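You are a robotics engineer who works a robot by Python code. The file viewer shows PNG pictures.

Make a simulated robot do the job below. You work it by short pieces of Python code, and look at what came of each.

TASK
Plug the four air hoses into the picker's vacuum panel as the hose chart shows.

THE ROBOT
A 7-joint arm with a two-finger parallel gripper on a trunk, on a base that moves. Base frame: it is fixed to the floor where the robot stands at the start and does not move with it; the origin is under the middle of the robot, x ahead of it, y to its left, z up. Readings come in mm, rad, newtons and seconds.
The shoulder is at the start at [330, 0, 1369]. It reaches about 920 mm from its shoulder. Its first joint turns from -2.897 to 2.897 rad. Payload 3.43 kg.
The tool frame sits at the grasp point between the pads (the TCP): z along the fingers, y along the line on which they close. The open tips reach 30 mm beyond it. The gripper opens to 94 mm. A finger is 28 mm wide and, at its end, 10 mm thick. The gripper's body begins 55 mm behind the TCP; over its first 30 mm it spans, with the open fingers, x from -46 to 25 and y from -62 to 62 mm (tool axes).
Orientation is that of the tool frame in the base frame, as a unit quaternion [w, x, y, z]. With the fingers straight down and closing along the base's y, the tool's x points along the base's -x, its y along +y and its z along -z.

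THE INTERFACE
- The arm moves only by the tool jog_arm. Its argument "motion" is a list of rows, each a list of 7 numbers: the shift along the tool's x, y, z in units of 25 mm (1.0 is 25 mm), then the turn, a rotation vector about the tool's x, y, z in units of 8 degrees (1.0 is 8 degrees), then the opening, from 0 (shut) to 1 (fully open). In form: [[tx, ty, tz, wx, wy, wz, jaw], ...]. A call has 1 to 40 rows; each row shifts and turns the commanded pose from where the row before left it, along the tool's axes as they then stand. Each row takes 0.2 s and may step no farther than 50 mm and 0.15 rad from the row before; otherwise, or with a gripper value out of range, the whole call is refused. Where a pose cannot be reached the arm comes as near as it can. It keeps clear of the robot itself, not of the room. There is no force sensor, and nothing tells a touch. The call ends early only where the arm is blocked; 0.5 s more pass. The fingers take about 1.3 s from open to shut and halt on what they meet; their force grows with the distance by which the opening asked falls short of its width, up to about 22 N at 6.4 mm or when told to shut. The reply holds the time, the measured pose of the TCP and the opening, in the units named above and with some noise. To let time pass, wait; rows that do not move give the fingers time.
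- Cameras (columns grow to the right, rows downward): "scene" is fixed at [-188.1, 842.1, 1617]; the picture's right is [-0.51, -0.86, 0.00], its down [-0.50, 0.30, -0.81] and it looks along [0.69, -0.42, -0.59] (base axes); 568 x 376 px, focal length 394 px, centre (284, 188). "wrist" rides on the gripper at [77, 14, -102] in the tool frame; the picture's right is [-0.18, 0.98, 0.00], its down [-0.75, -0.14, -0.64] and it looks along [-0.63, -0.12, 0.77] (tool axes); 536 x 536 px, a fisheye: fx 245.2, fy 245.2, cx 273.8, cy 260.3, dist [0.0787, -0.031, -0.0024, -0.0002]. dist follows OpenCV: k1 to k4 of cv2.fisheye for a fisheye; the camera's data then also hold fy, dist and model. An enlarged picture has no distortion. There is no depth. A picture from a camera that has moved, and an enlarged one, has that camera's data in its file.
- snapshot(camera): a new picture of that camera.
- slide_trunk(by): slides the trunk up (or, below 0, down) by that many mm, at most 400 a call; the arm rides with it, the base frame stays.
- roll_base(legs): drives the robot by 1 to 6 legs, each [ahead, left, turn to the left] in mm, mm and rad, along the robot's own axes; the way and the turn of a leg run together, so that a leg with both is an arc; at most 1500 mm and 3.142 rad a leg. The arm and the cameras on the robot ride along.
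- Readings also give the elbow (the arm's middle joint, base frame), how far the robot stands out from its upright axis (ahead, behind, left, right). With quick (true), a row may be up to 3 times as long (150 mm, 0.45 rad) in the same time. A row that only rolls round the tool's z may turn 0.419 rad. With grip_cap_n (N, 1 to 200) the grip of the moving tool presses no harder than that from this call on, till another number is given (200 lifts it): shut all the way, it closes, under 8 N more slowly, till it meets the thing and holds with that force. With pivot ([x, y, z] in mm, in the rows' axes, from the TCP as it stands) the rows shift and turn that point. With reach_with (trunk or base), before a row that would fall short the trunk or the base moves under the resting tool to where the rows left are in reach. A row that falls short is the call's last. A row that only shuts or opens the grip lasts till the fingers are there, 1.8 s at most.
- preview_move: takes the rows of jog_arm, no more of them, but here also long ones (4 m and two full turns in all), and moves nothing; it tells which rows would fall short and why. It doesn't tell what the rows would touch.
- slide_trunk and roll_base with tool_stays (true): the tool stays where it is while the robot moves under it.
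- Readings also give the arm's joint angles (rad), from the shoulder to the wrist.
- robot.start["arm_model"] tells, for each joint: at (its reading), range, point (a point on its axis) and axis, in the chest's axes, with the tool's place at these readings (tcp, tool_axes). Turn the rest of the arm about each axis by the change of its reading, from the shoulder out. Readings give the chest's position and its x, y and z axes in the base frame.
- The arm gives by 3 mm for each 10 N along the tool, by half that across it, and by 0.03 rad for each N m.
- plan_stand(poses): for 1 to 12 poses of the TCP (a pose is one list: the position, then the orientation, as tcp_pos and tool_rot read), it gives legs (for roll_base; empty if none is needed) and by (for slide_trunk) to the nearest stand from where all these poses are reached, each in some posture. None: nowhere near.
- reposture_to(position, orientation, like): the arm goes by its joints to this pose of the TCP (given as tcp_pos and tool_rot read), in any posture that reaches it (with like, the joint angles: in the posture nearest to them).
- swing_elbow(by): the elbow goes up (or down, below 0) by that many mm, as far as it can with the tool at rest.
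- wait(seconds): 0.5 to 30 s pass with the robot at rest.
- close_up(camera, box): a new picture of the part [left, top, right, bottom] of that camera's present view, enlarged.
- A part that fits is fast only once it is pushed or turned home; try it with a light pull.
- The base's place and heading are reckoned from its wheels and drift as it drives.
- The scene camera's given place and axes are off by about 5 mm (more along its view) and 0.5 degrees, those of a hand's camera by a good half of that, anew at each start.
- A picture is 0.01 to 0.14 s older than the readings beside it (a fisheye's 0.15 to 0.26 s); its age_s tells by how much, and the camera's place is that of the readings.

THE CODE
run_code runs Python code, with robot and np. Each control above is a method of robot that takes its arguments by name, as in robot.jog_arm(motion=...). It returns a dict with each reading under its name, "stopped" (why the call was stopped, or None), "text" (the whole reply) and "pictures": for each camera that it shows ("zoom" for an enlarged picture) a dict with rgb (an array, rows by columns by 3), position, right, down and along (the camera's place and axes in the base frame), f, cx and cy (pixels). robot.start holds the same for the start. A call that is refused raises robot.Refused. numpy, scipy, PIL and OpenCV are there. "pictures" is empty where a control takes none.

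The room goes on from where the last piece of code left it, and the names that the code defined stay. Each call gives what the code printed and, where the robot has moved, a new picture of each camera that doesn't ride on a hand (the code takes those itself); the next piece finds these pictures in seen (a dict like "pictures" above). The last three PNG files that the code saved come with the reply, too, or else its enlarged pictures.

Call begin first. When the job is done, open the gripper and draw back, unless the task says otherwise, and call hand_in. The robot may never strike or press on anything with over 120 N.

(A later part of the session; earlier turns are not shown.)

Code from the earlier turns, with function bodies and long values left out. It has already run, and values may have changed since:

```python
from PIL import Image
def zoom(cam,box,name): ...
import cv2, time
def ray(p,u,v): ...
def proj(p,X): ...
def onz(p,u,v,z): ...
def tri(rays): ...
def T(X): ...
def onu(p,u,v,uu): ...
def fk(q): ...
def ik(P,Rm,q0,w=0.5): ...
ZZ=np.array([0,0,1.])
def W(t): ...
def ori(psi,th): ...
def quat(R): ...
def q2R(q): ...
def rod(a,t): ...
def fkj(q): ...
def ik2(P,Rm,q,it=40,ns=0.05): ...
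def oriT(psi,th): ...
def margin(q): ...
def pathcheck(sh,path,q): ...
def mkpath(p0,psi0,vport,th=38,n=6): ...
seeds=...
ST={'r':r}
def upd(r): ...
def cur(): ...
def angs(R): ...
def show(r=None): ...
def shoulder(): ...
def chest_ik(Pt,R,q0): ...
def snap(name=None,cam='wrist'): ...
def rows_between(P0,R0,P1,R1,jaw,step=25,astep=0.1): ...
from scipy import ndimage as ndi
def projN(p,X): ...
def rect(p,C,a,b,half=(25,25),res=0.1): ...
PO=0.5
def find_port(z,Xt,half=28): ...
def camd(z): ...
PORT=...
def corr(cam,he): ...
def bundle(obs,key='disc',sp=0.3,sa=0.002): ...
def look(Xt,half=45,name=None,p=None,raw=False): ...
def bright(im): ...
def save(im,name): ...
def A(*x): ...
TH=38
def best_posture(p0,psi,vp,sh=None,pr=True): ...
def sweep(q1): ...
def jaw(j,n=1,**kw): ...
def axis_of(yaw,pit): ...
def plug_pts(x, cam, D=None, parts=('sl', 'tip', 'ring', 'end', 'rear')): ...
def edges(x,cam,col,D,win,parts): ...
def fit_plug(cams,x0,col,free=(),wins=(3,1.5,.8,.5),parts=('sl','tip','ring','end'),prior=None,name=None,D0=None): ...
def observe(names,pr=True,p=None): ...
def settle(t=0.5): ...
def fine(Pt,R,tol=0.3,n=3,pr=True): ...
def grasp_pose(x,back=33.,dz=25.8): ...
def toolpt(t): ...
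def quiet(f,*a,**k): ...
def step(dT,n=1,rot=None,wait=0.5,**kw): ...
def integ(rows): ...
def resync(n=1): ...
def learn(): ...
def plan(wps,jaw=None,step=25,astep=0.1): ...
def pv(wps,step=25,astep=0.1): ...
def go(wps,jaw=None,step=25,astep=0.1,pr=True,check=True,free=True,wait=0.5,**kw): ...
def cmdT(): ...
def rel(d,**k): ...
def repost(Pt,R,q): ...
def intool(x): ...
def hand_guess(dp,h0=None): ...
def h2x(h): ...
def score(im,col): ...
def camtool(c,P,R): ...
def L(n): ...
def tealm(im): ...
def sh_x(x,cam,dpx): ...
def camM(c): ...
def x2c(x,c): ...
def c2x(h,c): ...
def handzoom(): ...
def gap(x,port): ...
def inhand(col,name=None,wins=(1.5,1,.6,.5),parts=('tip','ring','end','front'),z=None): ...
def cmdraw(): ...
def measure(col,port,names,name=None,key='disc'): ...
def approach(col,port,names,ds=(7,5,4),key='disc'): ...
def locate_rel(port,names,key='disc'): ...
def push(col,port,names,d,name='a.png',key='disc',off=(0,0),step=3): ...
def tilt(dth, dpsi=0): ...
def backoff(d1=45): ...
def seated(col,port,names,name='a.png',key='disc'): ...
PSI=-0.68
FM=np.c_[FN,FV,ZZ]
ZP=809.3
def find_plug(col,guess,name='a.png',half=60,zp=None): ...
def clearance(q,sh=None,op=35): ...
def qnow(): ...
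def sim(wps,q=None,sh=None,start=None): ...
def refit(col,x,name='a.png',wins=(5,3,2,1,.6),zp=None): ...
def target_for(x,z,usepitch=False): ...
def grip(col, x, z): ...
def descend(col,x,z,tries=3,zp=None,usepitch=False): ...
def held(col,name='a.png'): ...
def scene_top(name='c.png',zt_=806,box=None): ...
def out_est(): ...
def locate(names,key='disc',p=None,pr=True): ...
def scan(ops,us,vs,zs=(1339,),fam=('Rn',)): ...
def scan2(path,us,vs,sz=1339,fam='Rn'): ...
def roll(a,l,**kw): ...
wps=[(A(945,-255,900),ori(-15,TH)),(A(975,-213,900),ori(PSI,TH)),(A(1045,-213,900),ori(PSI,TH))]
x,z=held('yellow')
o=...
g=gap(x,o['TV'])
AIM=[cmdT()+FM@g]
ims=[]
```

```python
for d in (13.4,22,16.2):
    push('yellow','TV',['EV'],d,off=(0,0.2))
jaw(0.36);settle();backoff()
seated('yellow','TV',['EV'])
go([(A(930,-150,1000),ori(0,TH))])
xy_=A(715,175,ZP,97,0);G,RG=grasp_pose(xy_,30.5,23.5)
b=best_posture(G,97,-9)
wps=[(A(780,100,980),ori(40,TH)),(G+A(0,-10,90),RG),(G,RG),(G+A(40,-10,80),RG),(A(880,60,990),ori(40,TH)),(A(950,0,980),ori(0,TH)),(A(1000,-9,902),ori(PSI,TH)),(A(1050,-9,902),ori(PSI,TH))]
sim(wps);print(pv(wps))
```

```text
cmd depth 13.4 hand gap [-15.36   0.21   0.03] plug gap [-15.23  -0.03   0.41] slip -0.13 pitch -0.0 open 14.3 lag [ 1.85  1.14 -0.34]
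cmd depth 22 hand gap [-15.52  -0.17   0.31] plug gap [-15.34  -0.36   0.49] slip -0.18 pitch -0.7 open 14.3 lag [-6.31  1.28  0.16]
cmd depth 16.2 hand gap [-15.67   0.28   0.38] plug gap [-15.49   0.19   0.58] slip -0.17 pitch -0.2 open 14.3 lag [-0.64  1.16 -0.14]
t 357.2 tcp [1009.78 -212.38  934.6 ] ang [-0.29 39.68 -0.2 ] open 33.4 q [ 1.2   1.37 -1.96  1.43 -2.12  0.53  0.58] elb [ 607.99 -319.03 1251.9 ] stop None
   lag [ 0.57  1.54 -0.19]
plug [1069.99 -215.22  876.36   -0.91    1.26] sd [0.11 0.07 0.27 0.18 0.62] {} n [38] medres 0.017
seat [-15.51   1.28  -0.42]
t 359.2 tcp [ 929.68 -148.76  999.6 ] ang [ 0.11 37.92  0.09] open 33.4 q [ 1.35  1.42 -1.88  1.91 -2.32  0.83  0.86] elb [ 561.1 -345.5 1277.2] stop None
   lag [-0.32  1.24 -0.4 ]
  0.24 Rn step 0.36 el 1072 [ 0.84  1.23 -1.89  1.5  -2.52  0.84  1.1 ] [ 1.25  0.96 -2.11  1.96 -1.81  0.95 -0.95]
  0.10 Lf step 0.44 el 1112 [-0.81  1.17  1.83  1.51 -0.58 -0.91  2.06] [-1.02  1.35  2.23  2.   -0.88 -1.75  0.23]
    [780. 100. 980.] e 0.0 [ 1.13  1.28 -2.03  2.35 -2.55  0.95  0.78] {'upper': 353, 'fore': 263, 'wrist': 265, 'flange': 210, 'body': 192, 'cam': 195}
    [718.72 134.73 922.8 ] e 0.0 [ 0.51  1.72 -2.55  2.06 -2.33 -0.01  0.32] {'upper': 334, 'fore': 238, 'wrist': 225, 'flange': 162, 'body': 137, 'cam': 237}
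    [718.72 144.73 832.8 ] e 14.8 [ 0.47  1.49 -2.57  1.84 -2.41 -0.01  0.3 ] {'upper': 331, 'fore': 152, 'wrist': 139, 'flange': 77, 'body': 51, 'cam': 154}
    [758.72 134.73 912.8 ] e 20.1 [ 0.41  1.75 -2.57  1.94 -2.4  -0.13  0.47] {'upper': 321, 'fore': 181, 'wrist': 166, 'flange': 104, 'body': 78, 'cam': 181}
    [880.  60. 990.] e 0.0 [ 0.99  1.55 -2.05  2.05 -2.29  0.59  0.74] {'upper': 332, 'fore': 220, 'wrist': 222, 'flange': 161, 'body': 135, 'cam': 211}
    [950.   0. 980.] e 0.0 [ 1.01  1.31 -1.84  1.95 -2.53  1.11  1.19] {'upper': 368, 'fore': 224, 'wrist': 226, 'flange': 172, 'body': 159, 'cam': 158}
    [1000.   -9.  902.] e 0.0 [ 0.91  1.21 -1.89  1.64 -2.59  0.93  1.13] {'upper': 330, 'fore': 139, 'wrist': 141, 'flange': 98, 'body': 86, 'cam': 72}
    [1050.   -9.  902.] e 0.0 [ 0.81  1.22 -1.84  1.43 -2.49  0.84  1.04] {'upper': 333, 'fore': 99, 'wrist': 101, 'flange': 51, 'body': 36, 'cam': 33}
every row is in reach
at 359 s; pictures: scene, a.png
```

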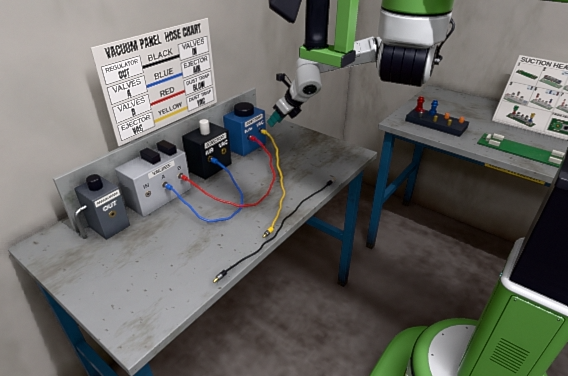

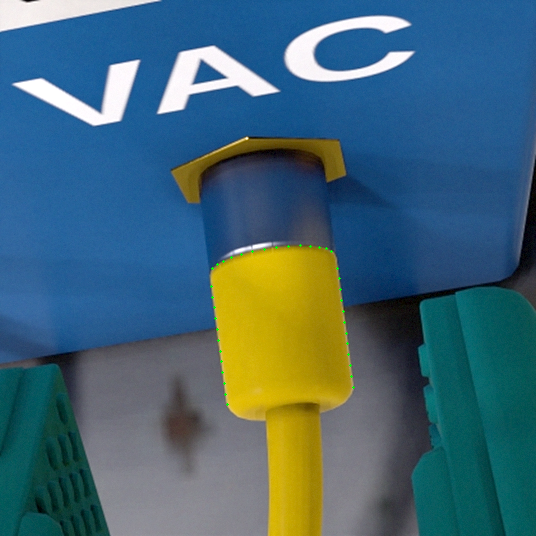

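```python
go([(A(800,60,1000),ori(30,TH))],pr=False)
Ph=G+A(0,-10,130)
q,e,el=chest_ik(Ph,RG,b['Rn'][5]);print(q,e);sweep(q)
jaw(0.4);repost(Ph,RG,q)
go([(G+A(5,-35,60),RG)]);snap('b.png')
x,z=find_plug('yellow',A(716,155,ZP),half=45);xy_=x.copy()
def topview(x,name='c.png',half=60):
    z=look(x[:3]-25*T(axis_of(x[3],0)),95);a=axis_of(x[3],0);l=np.cross(ZZ,a)
    im,X=rect(z,W(A(x[0],x[1],806))-20*a,-l,-a,(half,half),0.15);im=bright(im).copy();n=im.shape[0]
    for k in range(-50,51,10):
        c=int(n/2+k/.15);cv2.line(im,(c,0),(c,12),(255,0,0),1);cv2.putText(im,str(-k),(c-10,26),0,.4,(255,0,0));cv2.line(im,(0,c),(12,c),(255,0,0),1);cv2.putText(im,str(-k-20),(14,c+4),0,.4,(255,0,0))
    Image.fromarray(im).save(name)
topview(x)
```

```text
[ 1.32  0.92 -1.96  2.1  -1.81  1.17 -0.9 ] 2.2976344756077387e-13
   tip [814.21  70.56 976.83] cam [ 810.9    52.68 1145.62] elb [ 602.3  -315.6  1232.84]
   tip [797.89  76.83 958.88] cam [ 805.33   73.16 1128.45] elb [ 593.9  -310.95 1209.61]
   tip [780.38  86.94 945.09] cam [ 795.68   93.39 1114.05] elb [ 585.23 -304.67 1186.96]
   tip [762.59 100.4  935.99] cam [ 782.3  112.1 1104.2] elb [ 576.4  -296.78 1164.97]
   tip [745.45 116.51 931.92] cam [ 766.2   127.74 1100.04] elb [ 567.5  -287.3  1143.75]
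   tip [729.82 134.43 933.01] cam [ 748.81  138.73 1101.66] elb [ 558.62 -276.28 1123.39]
   tip [716.45 153.21 939.2 ] cam [ 731.7   143.68 1108.01] elb [ 549.84 -263.77 1103.97]
t 366.0 tcp [718.51 134.79 962.3 ] ang [96.79 37.59 -0.21] open 37.1 q [ 1.29  0.97 -1.98  2.1  -1.8   1.11 -0.86] elb [ 561.02 -271.15 1119.8 ] stop None
t 367.6 tcp [722.08 109.78 893.8 ] ang [96.96 37.96  0.2 ] open 37.1 q [ 1.37  0.93 -2.11  1.93 -1.77  1.02 -1.1 ] elb [ 530.93 -269.88 1103.  ] stop None
   lag [-1.64  0.05  1.  ]
guess [706.12 189.25 809.3  108.23   0.  ]
plug [708.63 189.91 809.28  99.83   1.14] sd [0.14 0.4  0.98 0.14 0.53] {} n [49] medres 0.168
at 368 s; pictures: scene, b.png, a.png, c.png
```

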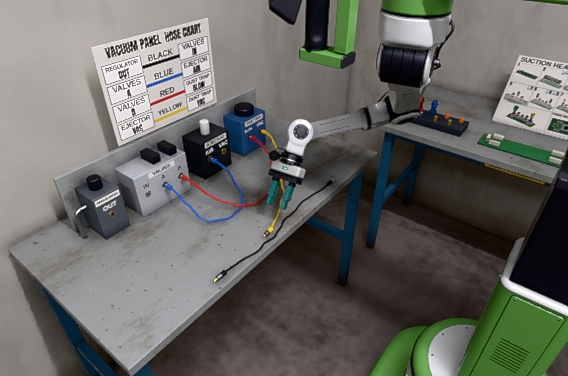

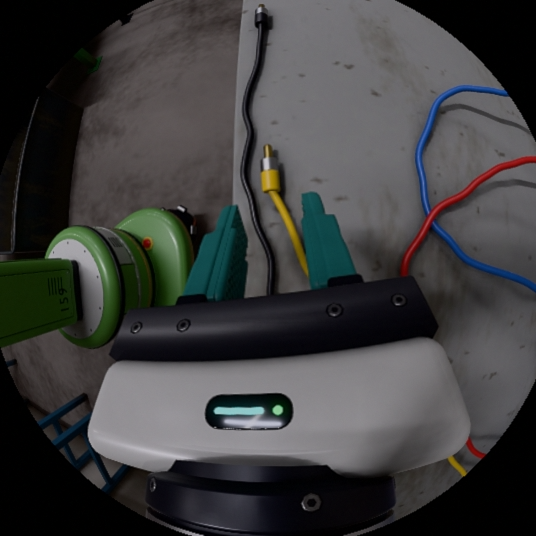

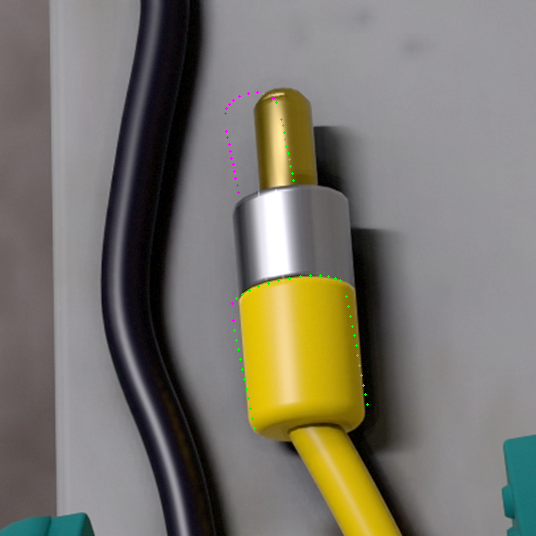

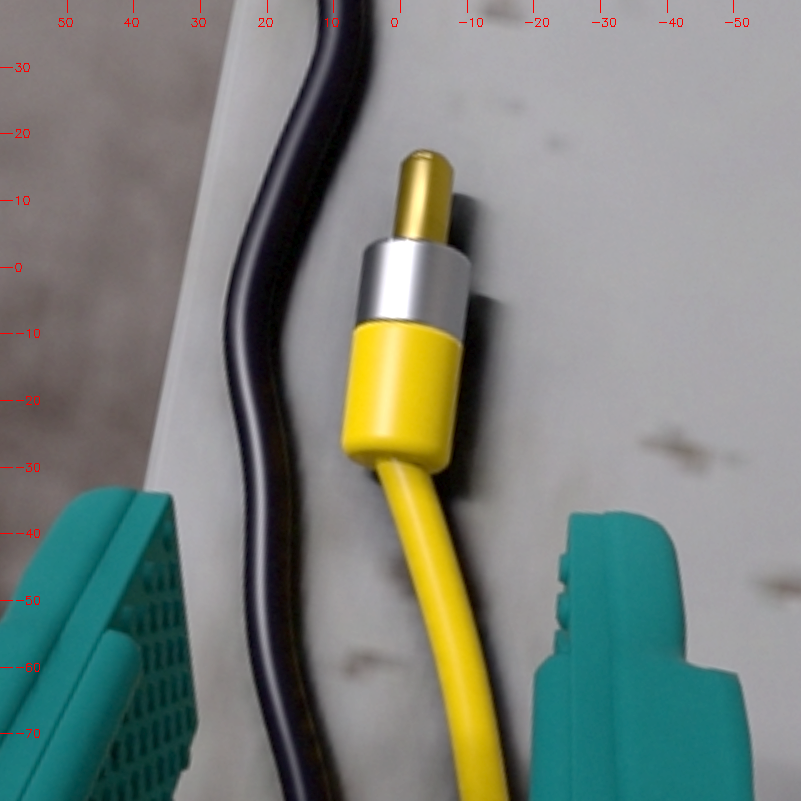

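```python
x,z=refit('yellow',A(711,189,ZP,94,0))
Pg,Rg=target_for(x,z)
go([(Pg+A(0,0,20),Rg)],step=12,jaw=0.27)
x,z=refit('yellow',x);Pg,Rg=target_for(x,z)
lf=np.cross(ZZ,T(axis_of(x[3],0)))
go([(Pg+A(0,0,12)-1.0*lf,Rg)],step=6,pr=False)
x,z=refit('yellow',x);Pg2,Rg=target_for(x,z);Pg=(Pg+Pg2)/2
go([(Pg+A(0,0,6.8)-1.0*lf,Rg)],step=3,pr=False,free=False)
x,z=refit('yellow',x);target_for(x,z);topview(x)
```

```text
plug [711.28 190.26 808.81  93.45   0.12] sd [0.05 0.15 0.36 0.05 0.21] {} n [69] medres 0.011
   plug minus grip place: along 49.6 left 5.3 up -62.2, yaw -3.7
t 369.6 tcp [713.54 157.89 850.4 ] ang [93.61 38.09 -0.04] open 25.7 q [ 1.33  0.81 -2.16  1.86 -1.93  0.95 -0.99] elb [ 536.62 -236.83 1067.4 ] stop None
   lag [ 0.43 -0.87 -0.45]
plug [711.54 189.65 808.53  93.43   0.1 ] sd [0.03 0.07 0.26 0.05 0.26] {} n [69] medres 0.017
   plug minus grip place: along 0.2 left 1.1 up -18.9, yaw -0.3
plug [713.26 189.53 808.98  93.31   0.08] sd [0.03 0.06 0.25 0.05 0.26] {} n [69] medres 0.011
   plug minus grip place: along -1.0 left 0.7 up -12.0, yaw -0.4
plug [711.99 190.1  808.7   93.35  -0.09] sd [0.03 0.06 0.24 0.05 0.25] {} n [69] medres 0.004
   plug minus grip place: along -0.7 left 1.3 up -5.8, yaw 0.2
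at 372 s; pictures: scene, a.png, c.png
```

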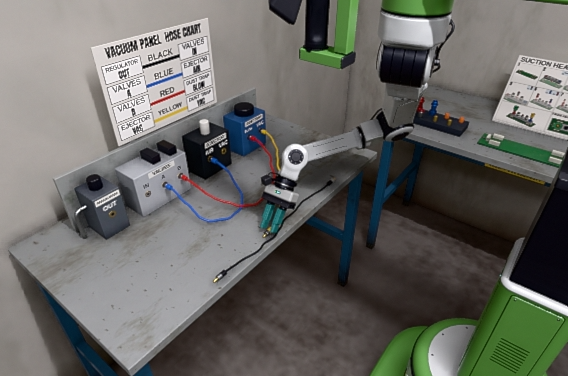

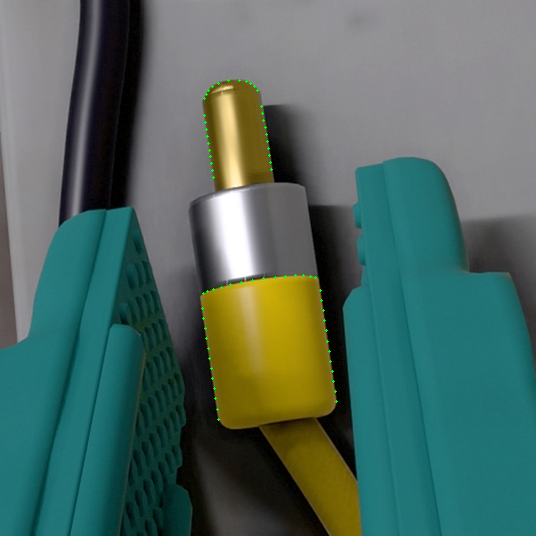

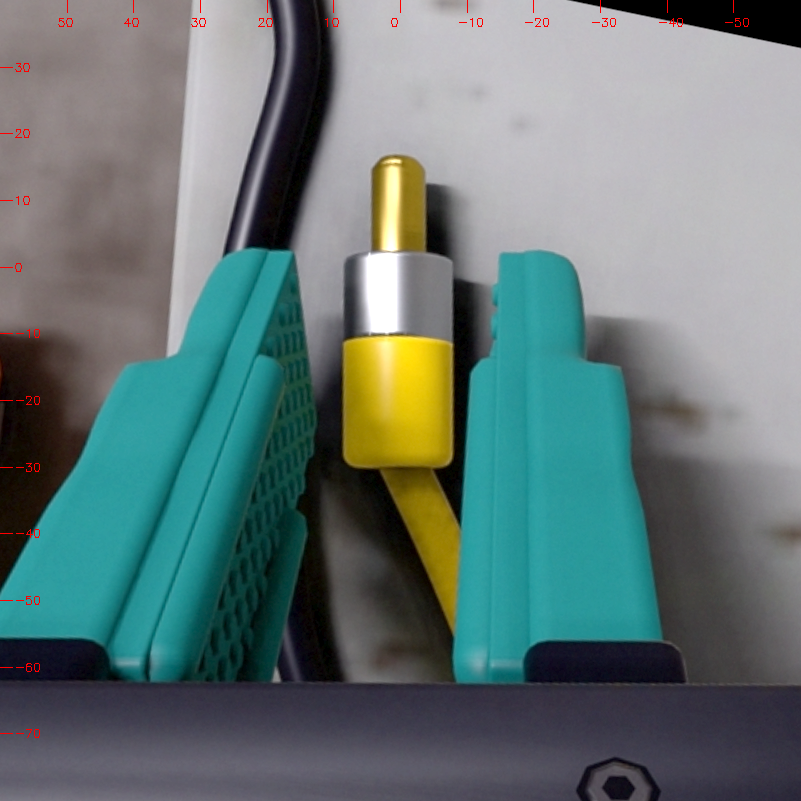

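```python
rel(-14*lf,step=2.5,pr=False,free=False)
xg=x.copy();xg[:3]-=10*lf
x,z=refit('yellow',xg);target_for(x,z);topview(x)
```

```text
plug [720.28 190.65 808.59  99.92  -0.2 ] sd [0.04 0.07 0.25 0.05 0.24] {} n [69] medres 0.013
   plug minus grip place: along 0.7 left 7.3 up -6.1, yaw 6.7
at 374 s; pictures: scene, a.png, c.png
```

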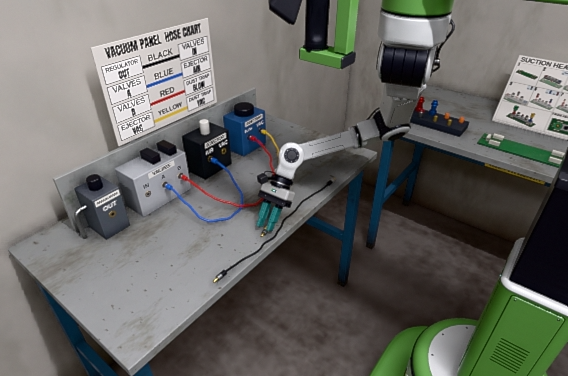

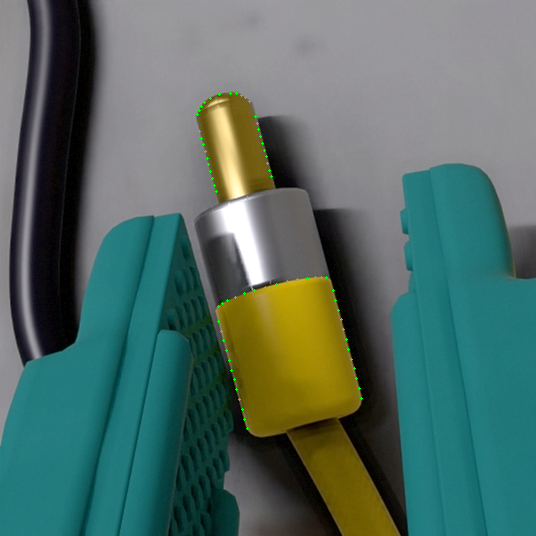

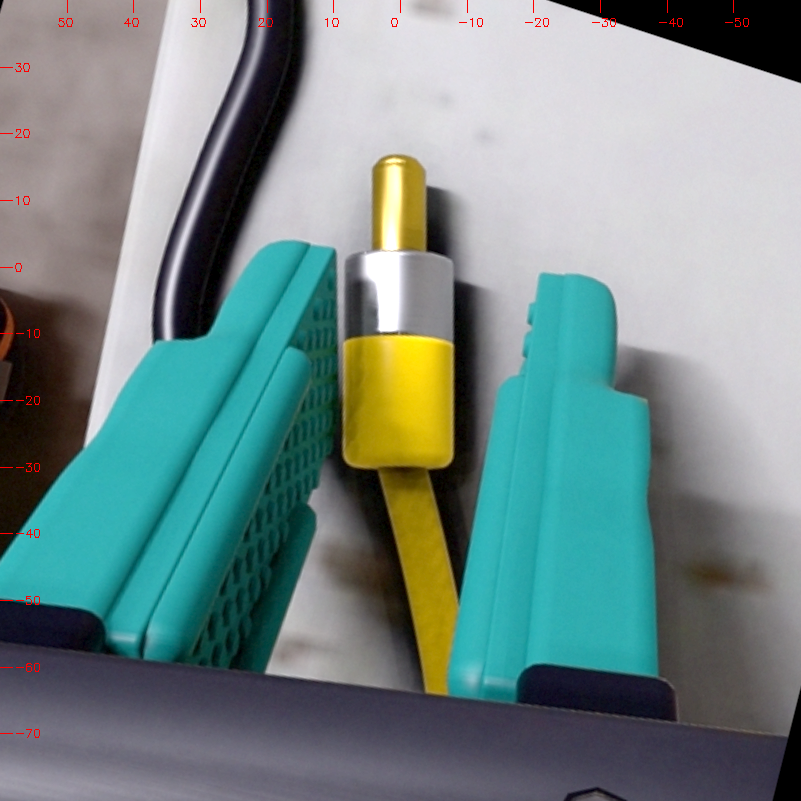

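```python
xx=x.copy()
Pg,Rg=target_for(xx,z);lf=np.cross(ZZ,T(axis_of(x[3],0)))
go([(Pg-4.5*lf,Rg)],step=2.5,astep=0.03,pr=False,free=False)
x,z=refit('yellow',x);target_for(x,z);topview(x)
```

```text
plug minus grip place: along 0.7 left 7.3 up -6.1, yaw 6.7
plug [720.22 191.2  809.15 100.36  -0.04] sd [0.05 0.07 0.28 0.06 0.28] {} n [63] medres 0.016
   plug minus grip place: along 0.4 left 4.2 up -0.4, yaw 0.4
at 376 s; pictures: scene, a.png, c.png
```

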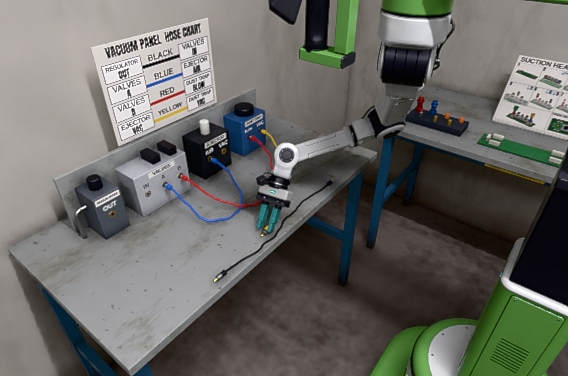

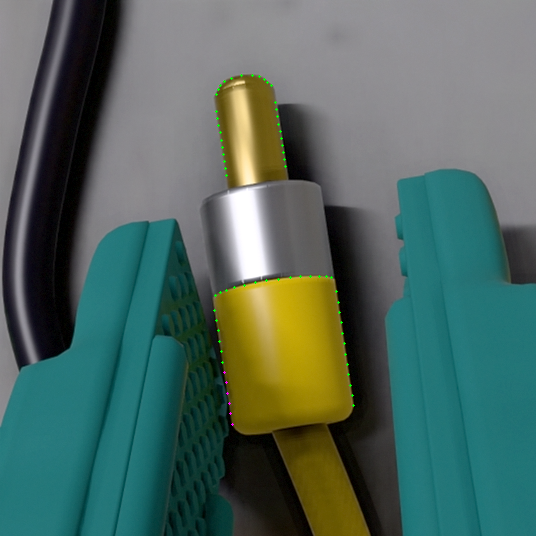

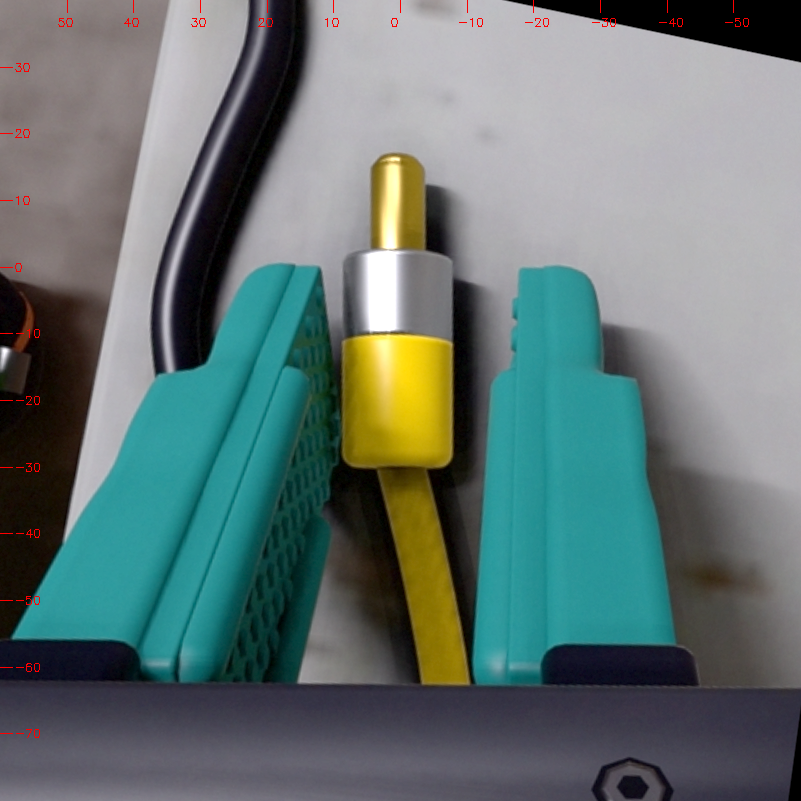

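```python
rel(A(0,0,-0.6),pr=False,free=False);x,z=refit('yellow',x);target_for(x,z)
grip('yellow',x,z)
rel(A(8,-6,12),step=6,pr=False);held('yellow')
rel(A(15,-10,40),step=8,pr=False);held('yellow')
wps=[(A(775,135,965),ori(90,TH)),(A(880,75,1005),ori(50,TH)),(A(960,10,985),ori(15,TH)),(A(990,-9,935),ori(PSI,TH)),(A(998,-9,900),ori(PSI,TH)),(A(1048,-9,900),ori(PSI,TH))]
print(pv(wps))
for w in wps[:2]:
    go([w],step=12,astep=0.07);x,z=held('yellow')
```

```text
plug [720.28 191.18 809.02 100.39  -0.04] sd [0.05 0.08 0.31 0.06 0.31] {} n [61] medres 0.017
   plug minus grip place: along 0.4 left 4.4 up -0.2, yaw 0.4
t 378.2 tcp [729.73 160.14 831.6 ] ang [99.95 38.16 -0.14] open 14.6 q [ 1.24  0.79 -2.11  1.74 -1.83  0.97 -1.18] elb [ 557.09 -222.83 1064.8 ] stop None
plug [725.25 191.75 809.3  100.06   0.09] sd [0.03 0.03 0.09 0.21 0.15] {} n [48] medres 0.027
   vs stored [-0.12  0.72  0.06  0.09  0.11]
   held: open 14.6 moved in hand [-0.01 -0.    0.02  0.    0.01]
   held: open 14.6 moved in hand [-0.04  0.02 -0.02  0.02 -0.06]
every row is in reach
t 384.4 tcp [774.37 135.49 964.  ] ang [90.   38.12  0.29] open 14.5 q [ 1.23  0.93 -1.87  1.99 -1.8   1.11 -0.83] elb [ 576.23 -260.33 1114.  ] stop None
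   lag [-0.63  0.49 -1.  ]
   held: open 14.5 moved in hand [-0.08  0.02 -0.07  0.11 -0.19]
t 387.4 tcp [ 881.06   75.34 1005.7 ] ang [49.96 37.95 -0.07] open 14.5 q [ 1.24  0.92 -1.63  2.01 -2.09  1.13 -0.16] elb [ 575.56 -261.46 1112.3 ] stop None
   lag [1.06 0.34 0.7 ]
   held: open 14.5 moved in hand [-0.14  0.12 -0.13  0.24 -0.35]
at 387 s; pictures: scene, a.png
```

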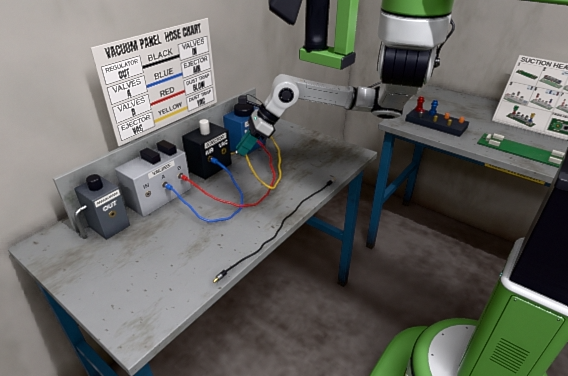

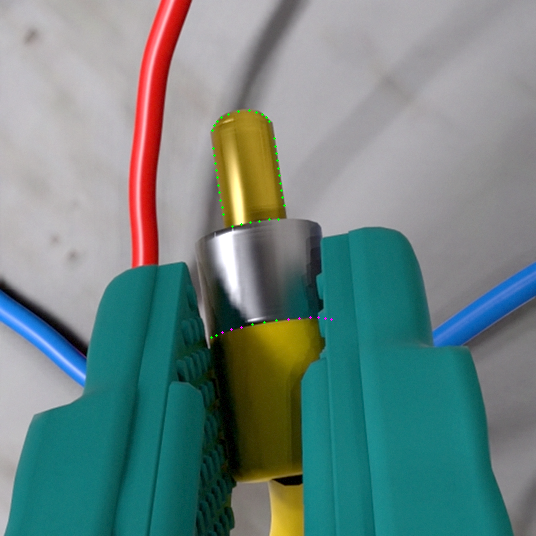

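```python
for w in wps[2:5]:
    go([w],step=12,astep=0.07,pr=False);x,z=held('yellow')
show();print(T(ST['t']))
o=locate(['EV']);g=gap(x,o['EV']);print(g,x[3:])
snap('b.png');
```

```text
held: open 14.5 moved in hand [-0.05  0.2  -0.12  0.56 -0.37]
   held: open 14.5 moved in hand [ 0.02  0.22 -0.04  0.68 -0.15]
   held: open 14.5 moved in hand [ 0.02  0.21 -0.04  0.63 -0.16]
t 393.8 tcp [998.07  -9.08 899.7 ] ang [-0.64 38.21  0.14] open 14.5 q [ 1.08  0.68 -1.44  1.68 -2.77  1.15  0.51] elb [ 591.13 -185.4  1056.5 ] stop None
[ 0.27 -0.42 -0.33]
  shift [ 0.1   0.26 -0.34] res [('EV', 0.0, 376)]
[25.24  0.47  1.52] [ 0.12 -0.05]
at 394 s; pictures: scene, a.png, b.png
```

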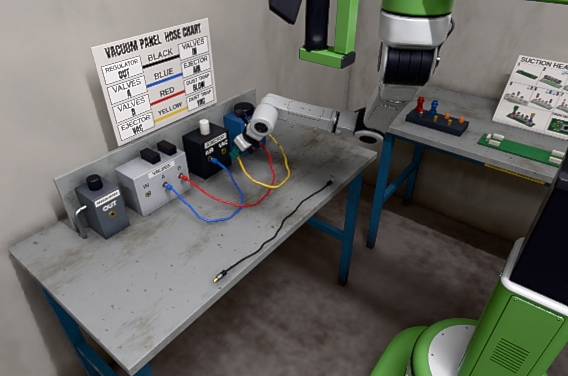

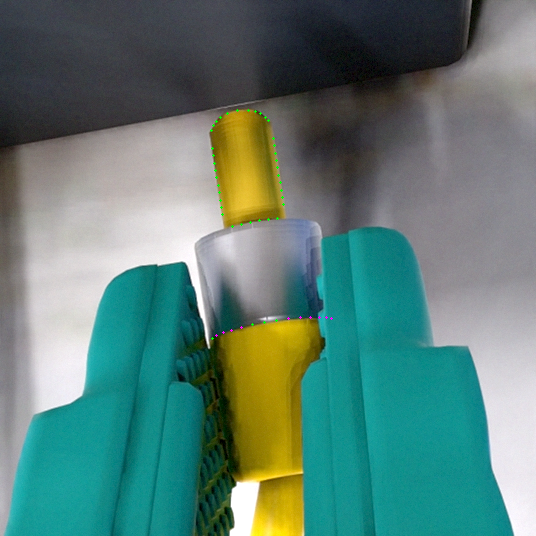

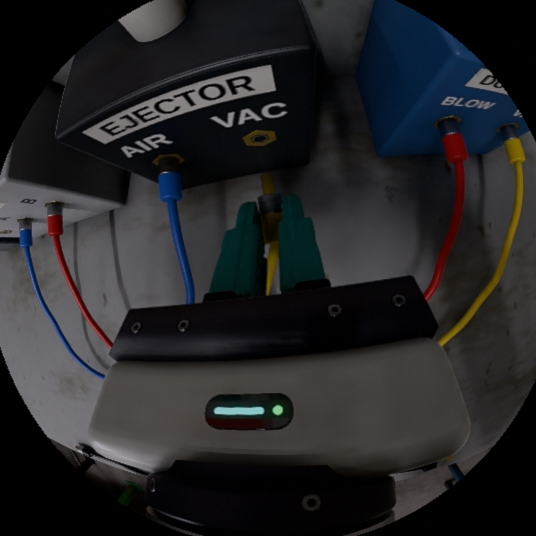

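```python
TS=[]
def locate_rel(port,names,key='disc'):
    o=locate(names,key=key,pr=False) if names else {}
    if not o: return A(*PORT[port])+T(ST['t'])
    return np.mean([o[n]-A(*PORT[n]) for n in o],0)+A(*PORT[port])
def measure(col,port,names,name=None,key='disc'):
    x,z=quiet(inhand,col,name);o=locate(names,key=key,pr=False);g=gap(x,o[port]);TS.append(o[port]-A(*PORT[port]))
    print('  gap',g,'plug yaw,pitch',x[3:],'moved in hand',x-c2x(ST['hc'],z),'t',TS[-1]);return g,x
ST['hc']=x2c(x,z)
AIM=[cmdT()+FM@g]
tilt(0.7,-0.7)
approach('yellow','EV',['EV'],(12,10,9,8,7));AIM.pop(0)
ST['t']=W(np.mean(TS,0))
ims=[]
for d in (3,8):
    push('yellow','EV',[],d,off=(0,0.0));ims.append(np.array(Image.open('a.png')))
Image.fromarray(np.hstack(ims)).save('a.png')
```

```text
gap [12.37  0.94 -1.44] plug yaw,pitch [-0.34  0.5 ] moved in hand [ 0.01 -0.03  0.13  0.05  0.26] t [-1.23  0.52 -0.86]
  gap [10.54 -0.46 -0.8 ] plug yaw,pitch [-0.37  0.7 ] moved in hand [-0.   -0.04  0.18  0.    0.36] t [ 0.67 -0.44 -0.16]
  gap [9.23 0.69 0.27] plug yaw,pitch [-0.31  0.63] moved in hand [-0.   -0.03  0.19  0.01  0.39] t [ 0.97 -0.51 -0.05]
  gap [ 8.7  0.3 -0.8] plug yaw,pitch [-0.34  0.65] moved in hand [-0.   -0.04  0.21 -0.01  0.44] t [ 0.74  0.73 -0.02]
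  gap [6.46 0.33 0.29] plug yaw,pitch [-0.27  0.65] moved in hand [ 0.   -0.04  0.18  0.07  0.37] t [ 1.24 -0.13  0.08]
aim [1023.42   -7.83  900.04] [0.4  0.43 0.59]
cmd depth 3 hand gap [-2.36 -0.35  1.67] plug gap [-2.38 -0.44  0.9 ] slip 0.02 pitch 1.3 open 14.5 lag [-0.42 -1.02  0.07]
cmd depth 8 hand gap [-7.69 -1.06  1.62] plug gap [-7.62 -0.67  1.5 ] slip -0.06 pitch 0.6 open 14.5 lag [-0.97 -0.05 -0.53]
at 402 s; pictures: scene, a.png
```

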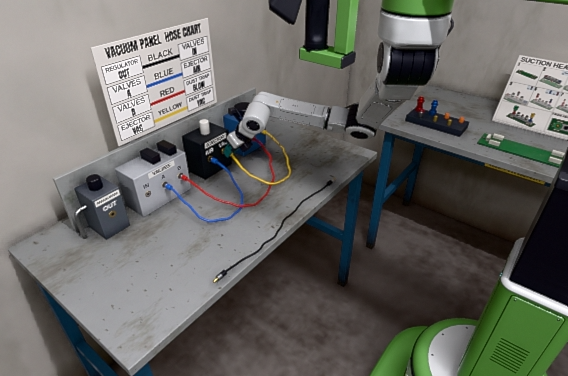

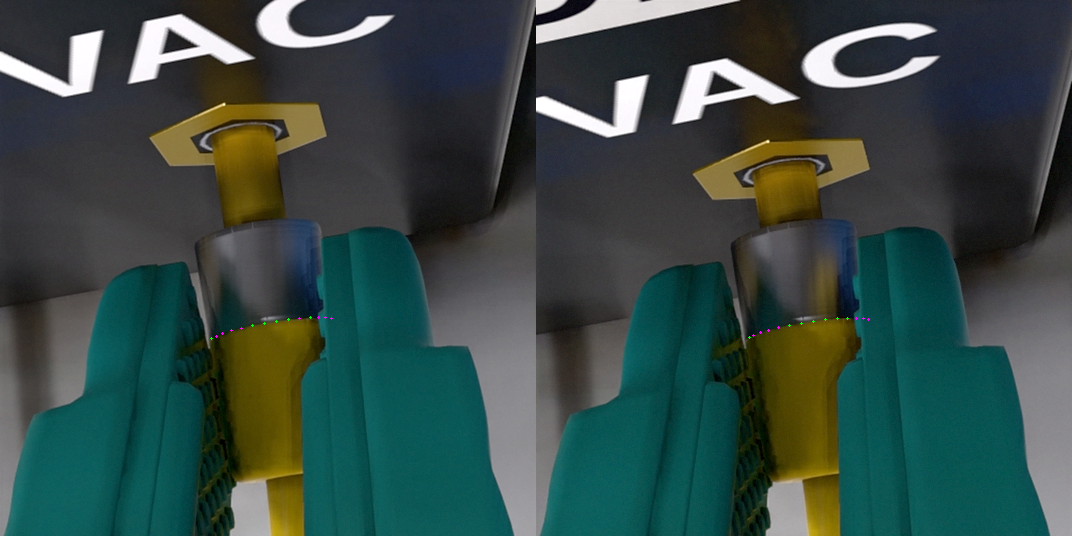

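```python
ims=[]
for d in (14,19,21.5,23):
    push('yellow','EV',[],d,off=(-0.2,0.6));ims.append(np.array(Image.open('a.png'))[100:400,100:420])
Image.fromarray(np.hstack(ims)).save('a.png')
```

```text
cmd depth 14 hand gap [-11.29  -0.84  -0.02] plug gap [-11.17   0.1    0.1 ] slip -0.11 pitch -0.2 open 14.5 lag [-3.25  0.35 -1.43]
cmd depth 19 hand gap [-16.78   1.16   1.84] plug gap [-16.74   2.83   1.17] slip -0.02 pitch 0.9 open 14.5 lag [-3.29  0.69 -0.73]
cmd depth 21.5 hand gap [-15.25   0.33   0.7 ] plug gap [-15.2    1.65   0.15] slip -0.04 pitch 0.5 open 14.5 lag [-5.66  0.78 -0.63]
cmd depth 23 hand gap [-16.91   0.11   2.  ] plug gap [-13.84   3.33   7.12] slip -2.85 pitch -8.3 open 14.7 lag [-6.14  1.46 -0.03]
at 407 s; pictures: scene, a.png
```

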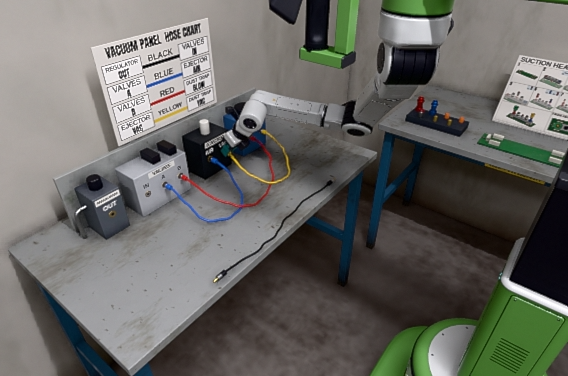

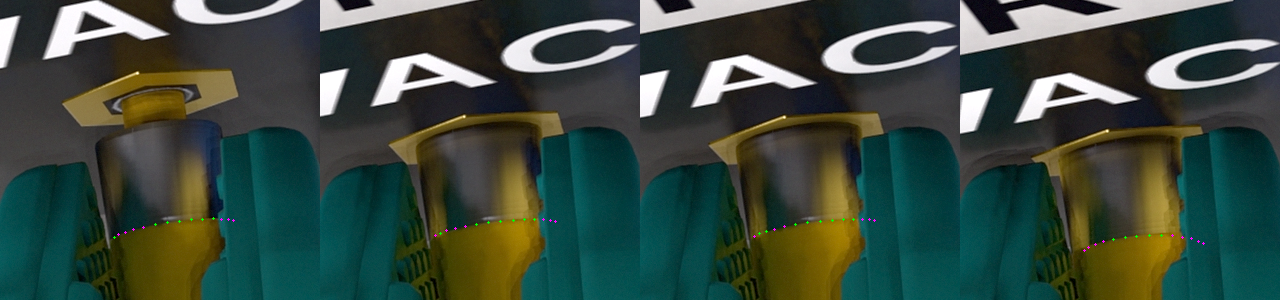

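```python
ims=[]
for d in (15.4,22.5,18):
    push('yellow','EV',[],d,off=(-0.2,0.4));ims.append(np.array(Image.open('a.png'))[100:400,100:420])
Image.fromarray(np.hstack(ims)).save('b.png')
jaw(0.36);settle();backoff()
seated('yellow','EV',[])
go([(A(920,20,1030),ori(0,TH))]);scene_top();
```

```text
cmd depth 15.4 hand gap [-15.98  -1.02   0.02] plug gap [-12.93   2.32   5.83] slip -2.84 pitch -8.2 open 14.7 lag [ 1.01  1.33 -0.03]
cmd depth 22.5 hand gap [-17.18  -1.53  -0.31] plug gap [-15.02  -0.08   1.26] slip -2.13 pitch -2.6 open 14.6 lag [-5.64  1.46  0.47]
cmd depth 18 hand gap [-18.2   -0.45   1.21] plug gap [-16.9    1.48 -11.4 ] slip -0.42 pitch 19.3 open 14.7 lag [-1.36  1.38  0.17]
t 413.8 tcp [1012.67   -8.13  935.  ] ang [-1.41 38.75 -0.4 ] open 33.9 q [ 1.03  0.72 -1.37  1.71 -2.74  1.21  0.53] elb [ 603.53 -190.47 1065.9 ] stop None
   lag [-0.7  -0.69 -0.33]
plug [1074.98   -7.57  876.94   -1.05    0.2 ] sd [0.12 0.07 0.26 0.18 0.65] {} n [38] medres 0.016
seat [-17.46  -1.1   -0.09]
t 415.9 tcp [ 920.05   20.96 1030.8 ] ang [ 0.11 38.1  -0.24] open 33.9 q [ 1.14  0.73 -1.4   2.15 -2.69  1.57  0.62] elb [ 584.83 -211.64 1073.9 ] stop None
   lag [0.05 0.96 0.8 ]
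at 416 s; pictures: scene, b.png, a.png, c.png
```

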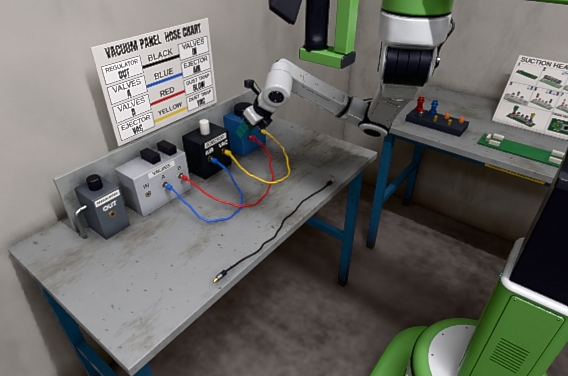

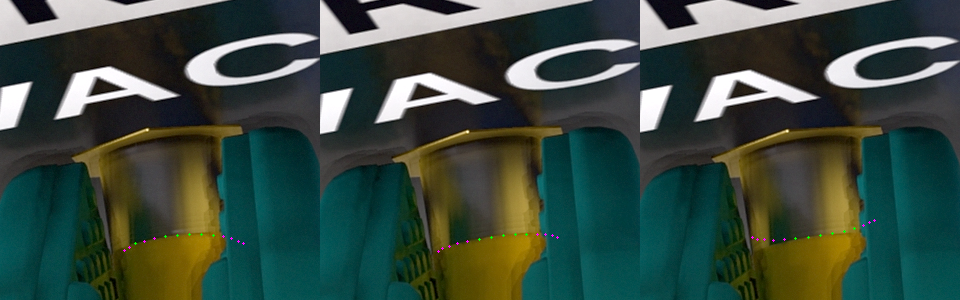

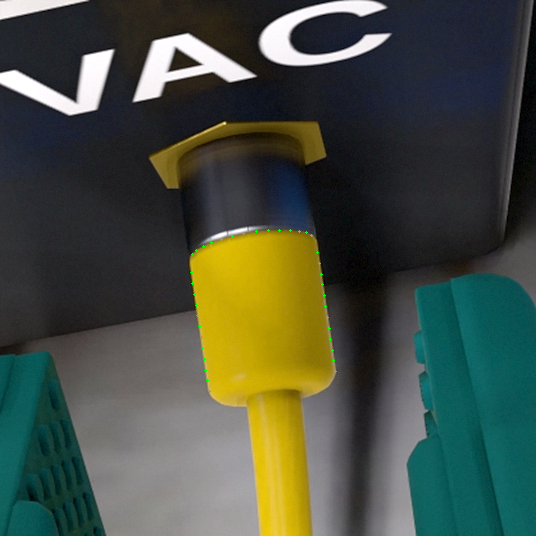

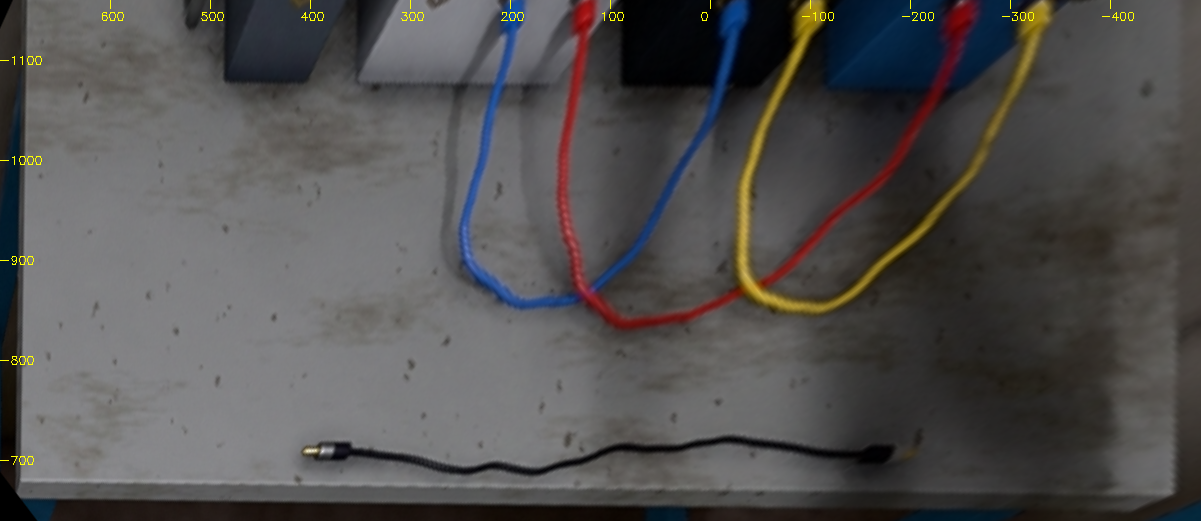

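```python
pk=[((1045,450,900),0,TH),((990,470,900),0,TH),((930,580,900),30,TH),((850,720,880),65,TH),((780,550,870),80,TH),((708,355,870),90,TH),((708,355,833),90,TH)]
scan2(pk,(380,420,457),(150,250,330,400))
print(shoulder())
```

```text
u380 | v150 m0.43 s0.49 | v250 m0.37 s0.43 | v330 m0.39 s0.41 | v400 m0.40 s0.42
u420 | v150 m0.26 s0.35 | v250 none       | v330 none       | v400 none      
u457 | v150 m0.26 s0.42 | v250 none       | v330 none       | v400 none      
[ 446.58    4.61 1340.5 ]
at 416 s; pictures: none, as the robot has not moved
```

```python
go([(A(860,40,1040),ori(20,TH))],pr=False)
roll(-62,280)
o=pathcheck(shoulder(),pk,np.array(seeds['Rn']));print(o[0])
xk=A(705,402,ZP,90,0);G,RG=grasp_pose(xk,30.5,23.5)
Ph=G+A(0,-10,130)
q,e,el=chest_ik(Ph,RG,o[0][-2]);print(q,e);sweep(q)
jaw(0.4);repost(Ph,RG,q)
go([(G+A(3,-30,55),RG)]);snap('b.png')
z=look(A(705,395,ZP),50,'a.png')
```

```text
t 420.9 tcp [ 802.63  323.44 1040.4 ] ang [19.84 38.21  0.04] open 33.9 q [ 1.33  0.79 -1.55  2.29 -2.47  1.45  0.38] elb [ 485.45   38.49 1080.5 ] stop None
shoulder [ 388.41  289.62 1340.4 ] [-55.6, 295.0, 0.376]
[[ 0.26  1.33 -1.94  1.05 -2.31  0.8   1.27]
 [ 0.28  1.36 -1.99  1.29 -2.43  0.92  1.49]
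 [ 0.22  1.33 -1.96  1.38 -2.41  0.73  1.12]
 [-0.02  1.27 -2.    1.15 -1.89  0.42  0.28]
 [ 0.51  1.24 -2.15  1.58 -1.77  0.38 -0.28]
 [ 1.24  1.14 -2.23  1.78 -1.51  0.7  -1.17]
 [ 1.37  0.92 -2.14  1.68 -1.66  0.88 -1.27]]
[ 1.39  0.98 -1.92  2.   -1.71  1.13 -0.98] 1.9902793670418327e-13
   tip [ 820.79  331.7  1017.56] cam [ 814.12  314.7  1186.34] elb [ 488.3    41.83 1080.4 ]
   tip [799.91 348.32 996.51] cam [ 804.73  340.6  1166.03] elb [ 487.1    34.42 1087.19]
   tip [777.92 361.38 978.9 ] cam [ 789.71  360.3  1148.25] elb [ 485.58   27.13 1094.14]
   tip [756.2  371.08 964.77] cam [ 771.51  373.04 1133.84] elb [ 483.73   19.97 1101.25]
   tip [736.05 377.61 953.85] cam [ 752.45  378.7  1122.82] elb [ 481.57   12.94 1108.53]
   tip [718.55 381.17 945.6 ] cam [ 734.4   377.65 1114.58] elb [ 479.1     6.05 1115.97]
   tip [704.55 381.83 939.21] cam [ 718.59  370.58 1108.02] elb [ 476.32   -0.68 1123.6 ]
t 424.7 tcp [704.23 361.53 963.  ] ang [89.92 37.74 -0.07] open 37.7 q [ 1.38  1.01 -1.94  2.   -1.69  1.1  -0.97] elb [ 478.5    -6.34 1129.1 ] stop None
t 426.5 tcp [707.41 341.73 888.1 ] ang [90.04 37.85 -0.1 ] open 37.7 q [ 1.42  0.95 -2.05  1.82 -1.69  1.02 -1.18] elb [ 460.88    6.42 1111.2 ] stop None
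   lag [-0.59  0.23  0.3 ]
at 426 s; pictures: scene, b.png, a.png
```

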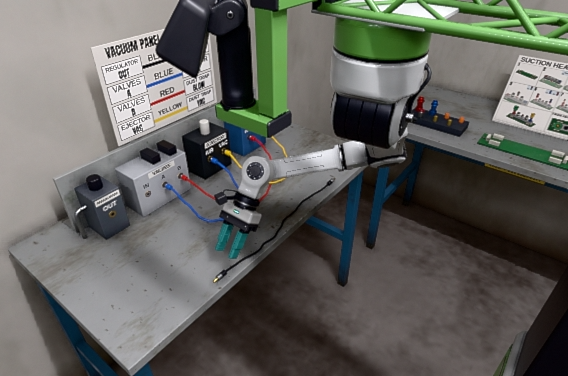

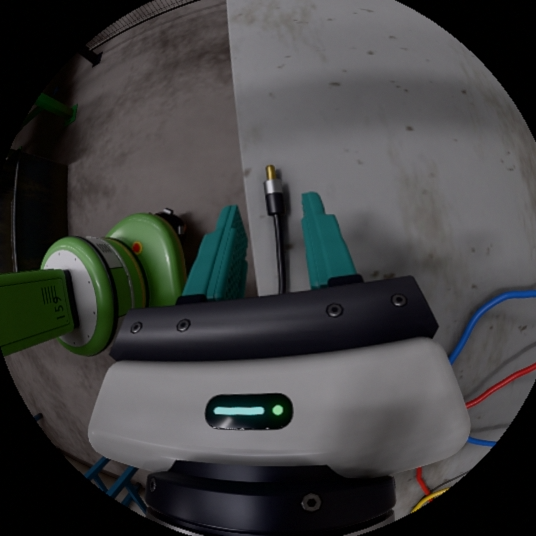

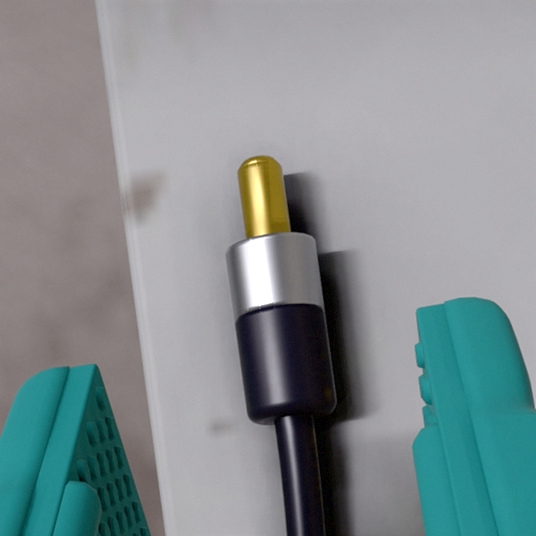

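```python
def edges(x,cam,col,D,win,parts):
    P,N,K=plug_pts(x,cam,D,parts);uv=projN(cam,P);n=projN(cam,P+N*.1)-uv;sc=np.linalg.norm(projN(cam,P[0]+cam['right'])-uv[0]);n/=np.linalg.norm(n,axis=1)[:,None]
    Ss=score(cam['rgb'],col);Sb=score(cam['rgb'],'brass');Sl=score(cam['rgb'],'black');f=cam['rgb'].astype(np.float32);teal=cv2.GaussianBlur(((f[...,1]>1.6*f[...,0]+3)&(f[...,1]>0.8*f[...,2])).astype(np.float32),(0,0),1.5)
    ts=np.arange(-win*sc,win*sc+.01,.25);out=[];ok=[]
    for i in range(len(P)):
        pts=uv[i]+ts[:,None]*n[i]-PO;S=Sb if K[i] in('tip','end','front') else Sl if K[i]=='col' else Ss
        pr=ndi.map_coordinates(S,[pts[:,1],pts[:,0]],order=1,mode='nearest');g=-ndi.gaussian_filter1d(pr,3,order=1)*4
        if K[i]=='front':g=-g
        if K[i]=='col':g=np.abs(g)
        j=np.argmax(g);tl=ndi.map_coordinates(teal,[pts[:,1],pts[:,0]],order=1,mode='nearest')
        good=g[j]>(3 if col=='black' and K[i] in('sl','col') else 1.2) and 1<j<len(g)-2 and tl[max(0,j-16):j+16].max()<0.4 and (0<uv[i]).all() and (uv[i]<535).all()
        out.append(uv[i]+ts[j]*n[i]);ok.append(good)
    return np.array(out),n,np.array(ok),sc
def refit(col,x,name='a.png',wins=(5,3,2,1,.6),zp=None):
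    z=look(x[:3]-8*T(axis_of(*x[3:])),52);pr=lambda y:[(y[2]-(zp or ZP))/1.0,y[4]/3]
    if col=='black':
        x,_=quiet(fit_plug,[z],x,col,wins=wins,parts=('tip','end','ring'),prior=lambda y:[(y[2]-ZP)/.2,y[4]/.5,(y[3]-x[3])/1.])
        x,_=fit_plug([z],x,col,wins=(1,.6,.4),parts=('sl','col','tip','end','ring'),name=name,prior=pr)
    else: x,_=fit_plug([z],x,col,wins=wins,name=name,prior=pr)
    return x,z
a_=T(onz(z,259,157,ZP+1));b_=T(onz(z,292,420,ZP));yaw=np.degrees(np.arctan2(*(a_-b_)[[1,0]]))
x0=np.r_[a_[:2]-15.4*T(axis_of(yaw,0))[:2],ZP,yaw,0];print(x0)
x,z=refit('black',x0)
```

```text
[706.57 399.81 809.3   88.84   0.  ]
plug [706.05 401.08 804.76  89.18   2.27] sd [0.04 0.15 0.45 0.07 0.32] {} n [85] medres 0.039
at 426 s; pictures: a.png
```

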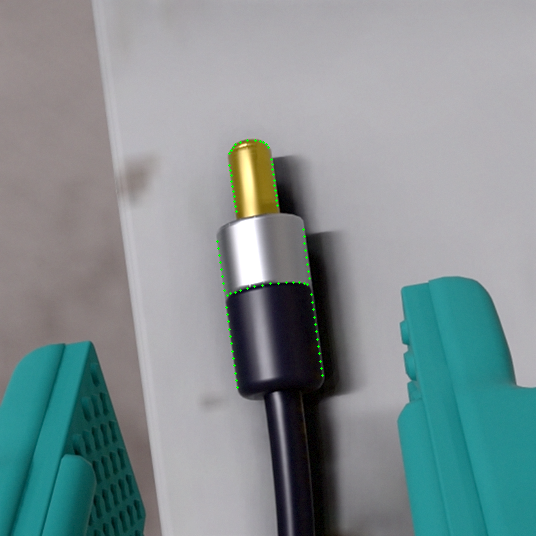

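```python
_refit=refit
def refit(col,x,name='a.png',wins=(5,3,2,1,.6),zp=None):
    if col!='black': return _refit(col,x,name,wins,zp)
    z=look(x[:3]-8*T(axis_of(*x[3:])),52);x00=x.copy()
    x,_=quiet(fit_plug,[z],x,col,wins=wins,parts=('tip','end','ring'),prior=lambda y:[(y[2]-809.05)/.1,y[4]/.2,(y[3]-x00[3])/1.])
    xt,_=quiet(fit_plug,[z],x,col,wins=(.6,),parts=('tip','end','ring'),prior=lambda y:[y[4]/.2])
    x,_=fit_plug([z],x,col,wins=(1,.6,.4),parts=('sl','tip','end','ring'),name=name,prior=lambda y:[(y[2]-809.05)/.02,y[4]/.05]);print('   z from tip size',xt[2].round(1))
    return x,z
x,z=refit('black',x0)
x,z=descend('black',x,z)
```

```text
plug [706.39 399.64 809.04  89.35  -0.  ] sd [0.02 0.02 0.02 0.12 0.05] {} n [69] medres 0.041
   z from tip size 808.8
   plug minus grip place: along 26.8 left 2.3 up -56.6, yaw -0.7
plug [707.27 399.31 809.05  89.43   0.05] sd [0.02 0.02 0.02 0.13 0.08] {} n [69] medres 0.055
   z from tip size 809.7
   plug minus grip place: along -0.9 left -0.2 up -12.0, yaw -0.1
plug [707.02 400.41 809.05  89.02   0.02] sd [0.02 0.02 0.02 0.06 0.05] {} n [58] medres 0.028
   z from tip size 809.5
   plug minus grip place: along 0.3 left 1.0 up -0.1, yaw -0.5
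t 429.8 tcp [706.39 367.45 832.4 ] ang [89.57 38.13 -0.02] open 37.7 q [ 1.4   0.85 -2.1   1.69 -1.74  0.94 -1.24] elb [ 465.66   34.24 1079.6 ] stop None
{'upper': 278, 'fore': 98, 'wrist': 100, 'flange': 73, 'body': 47, 'cam': 148}
at 430 s; pictures: scene, a.png
```

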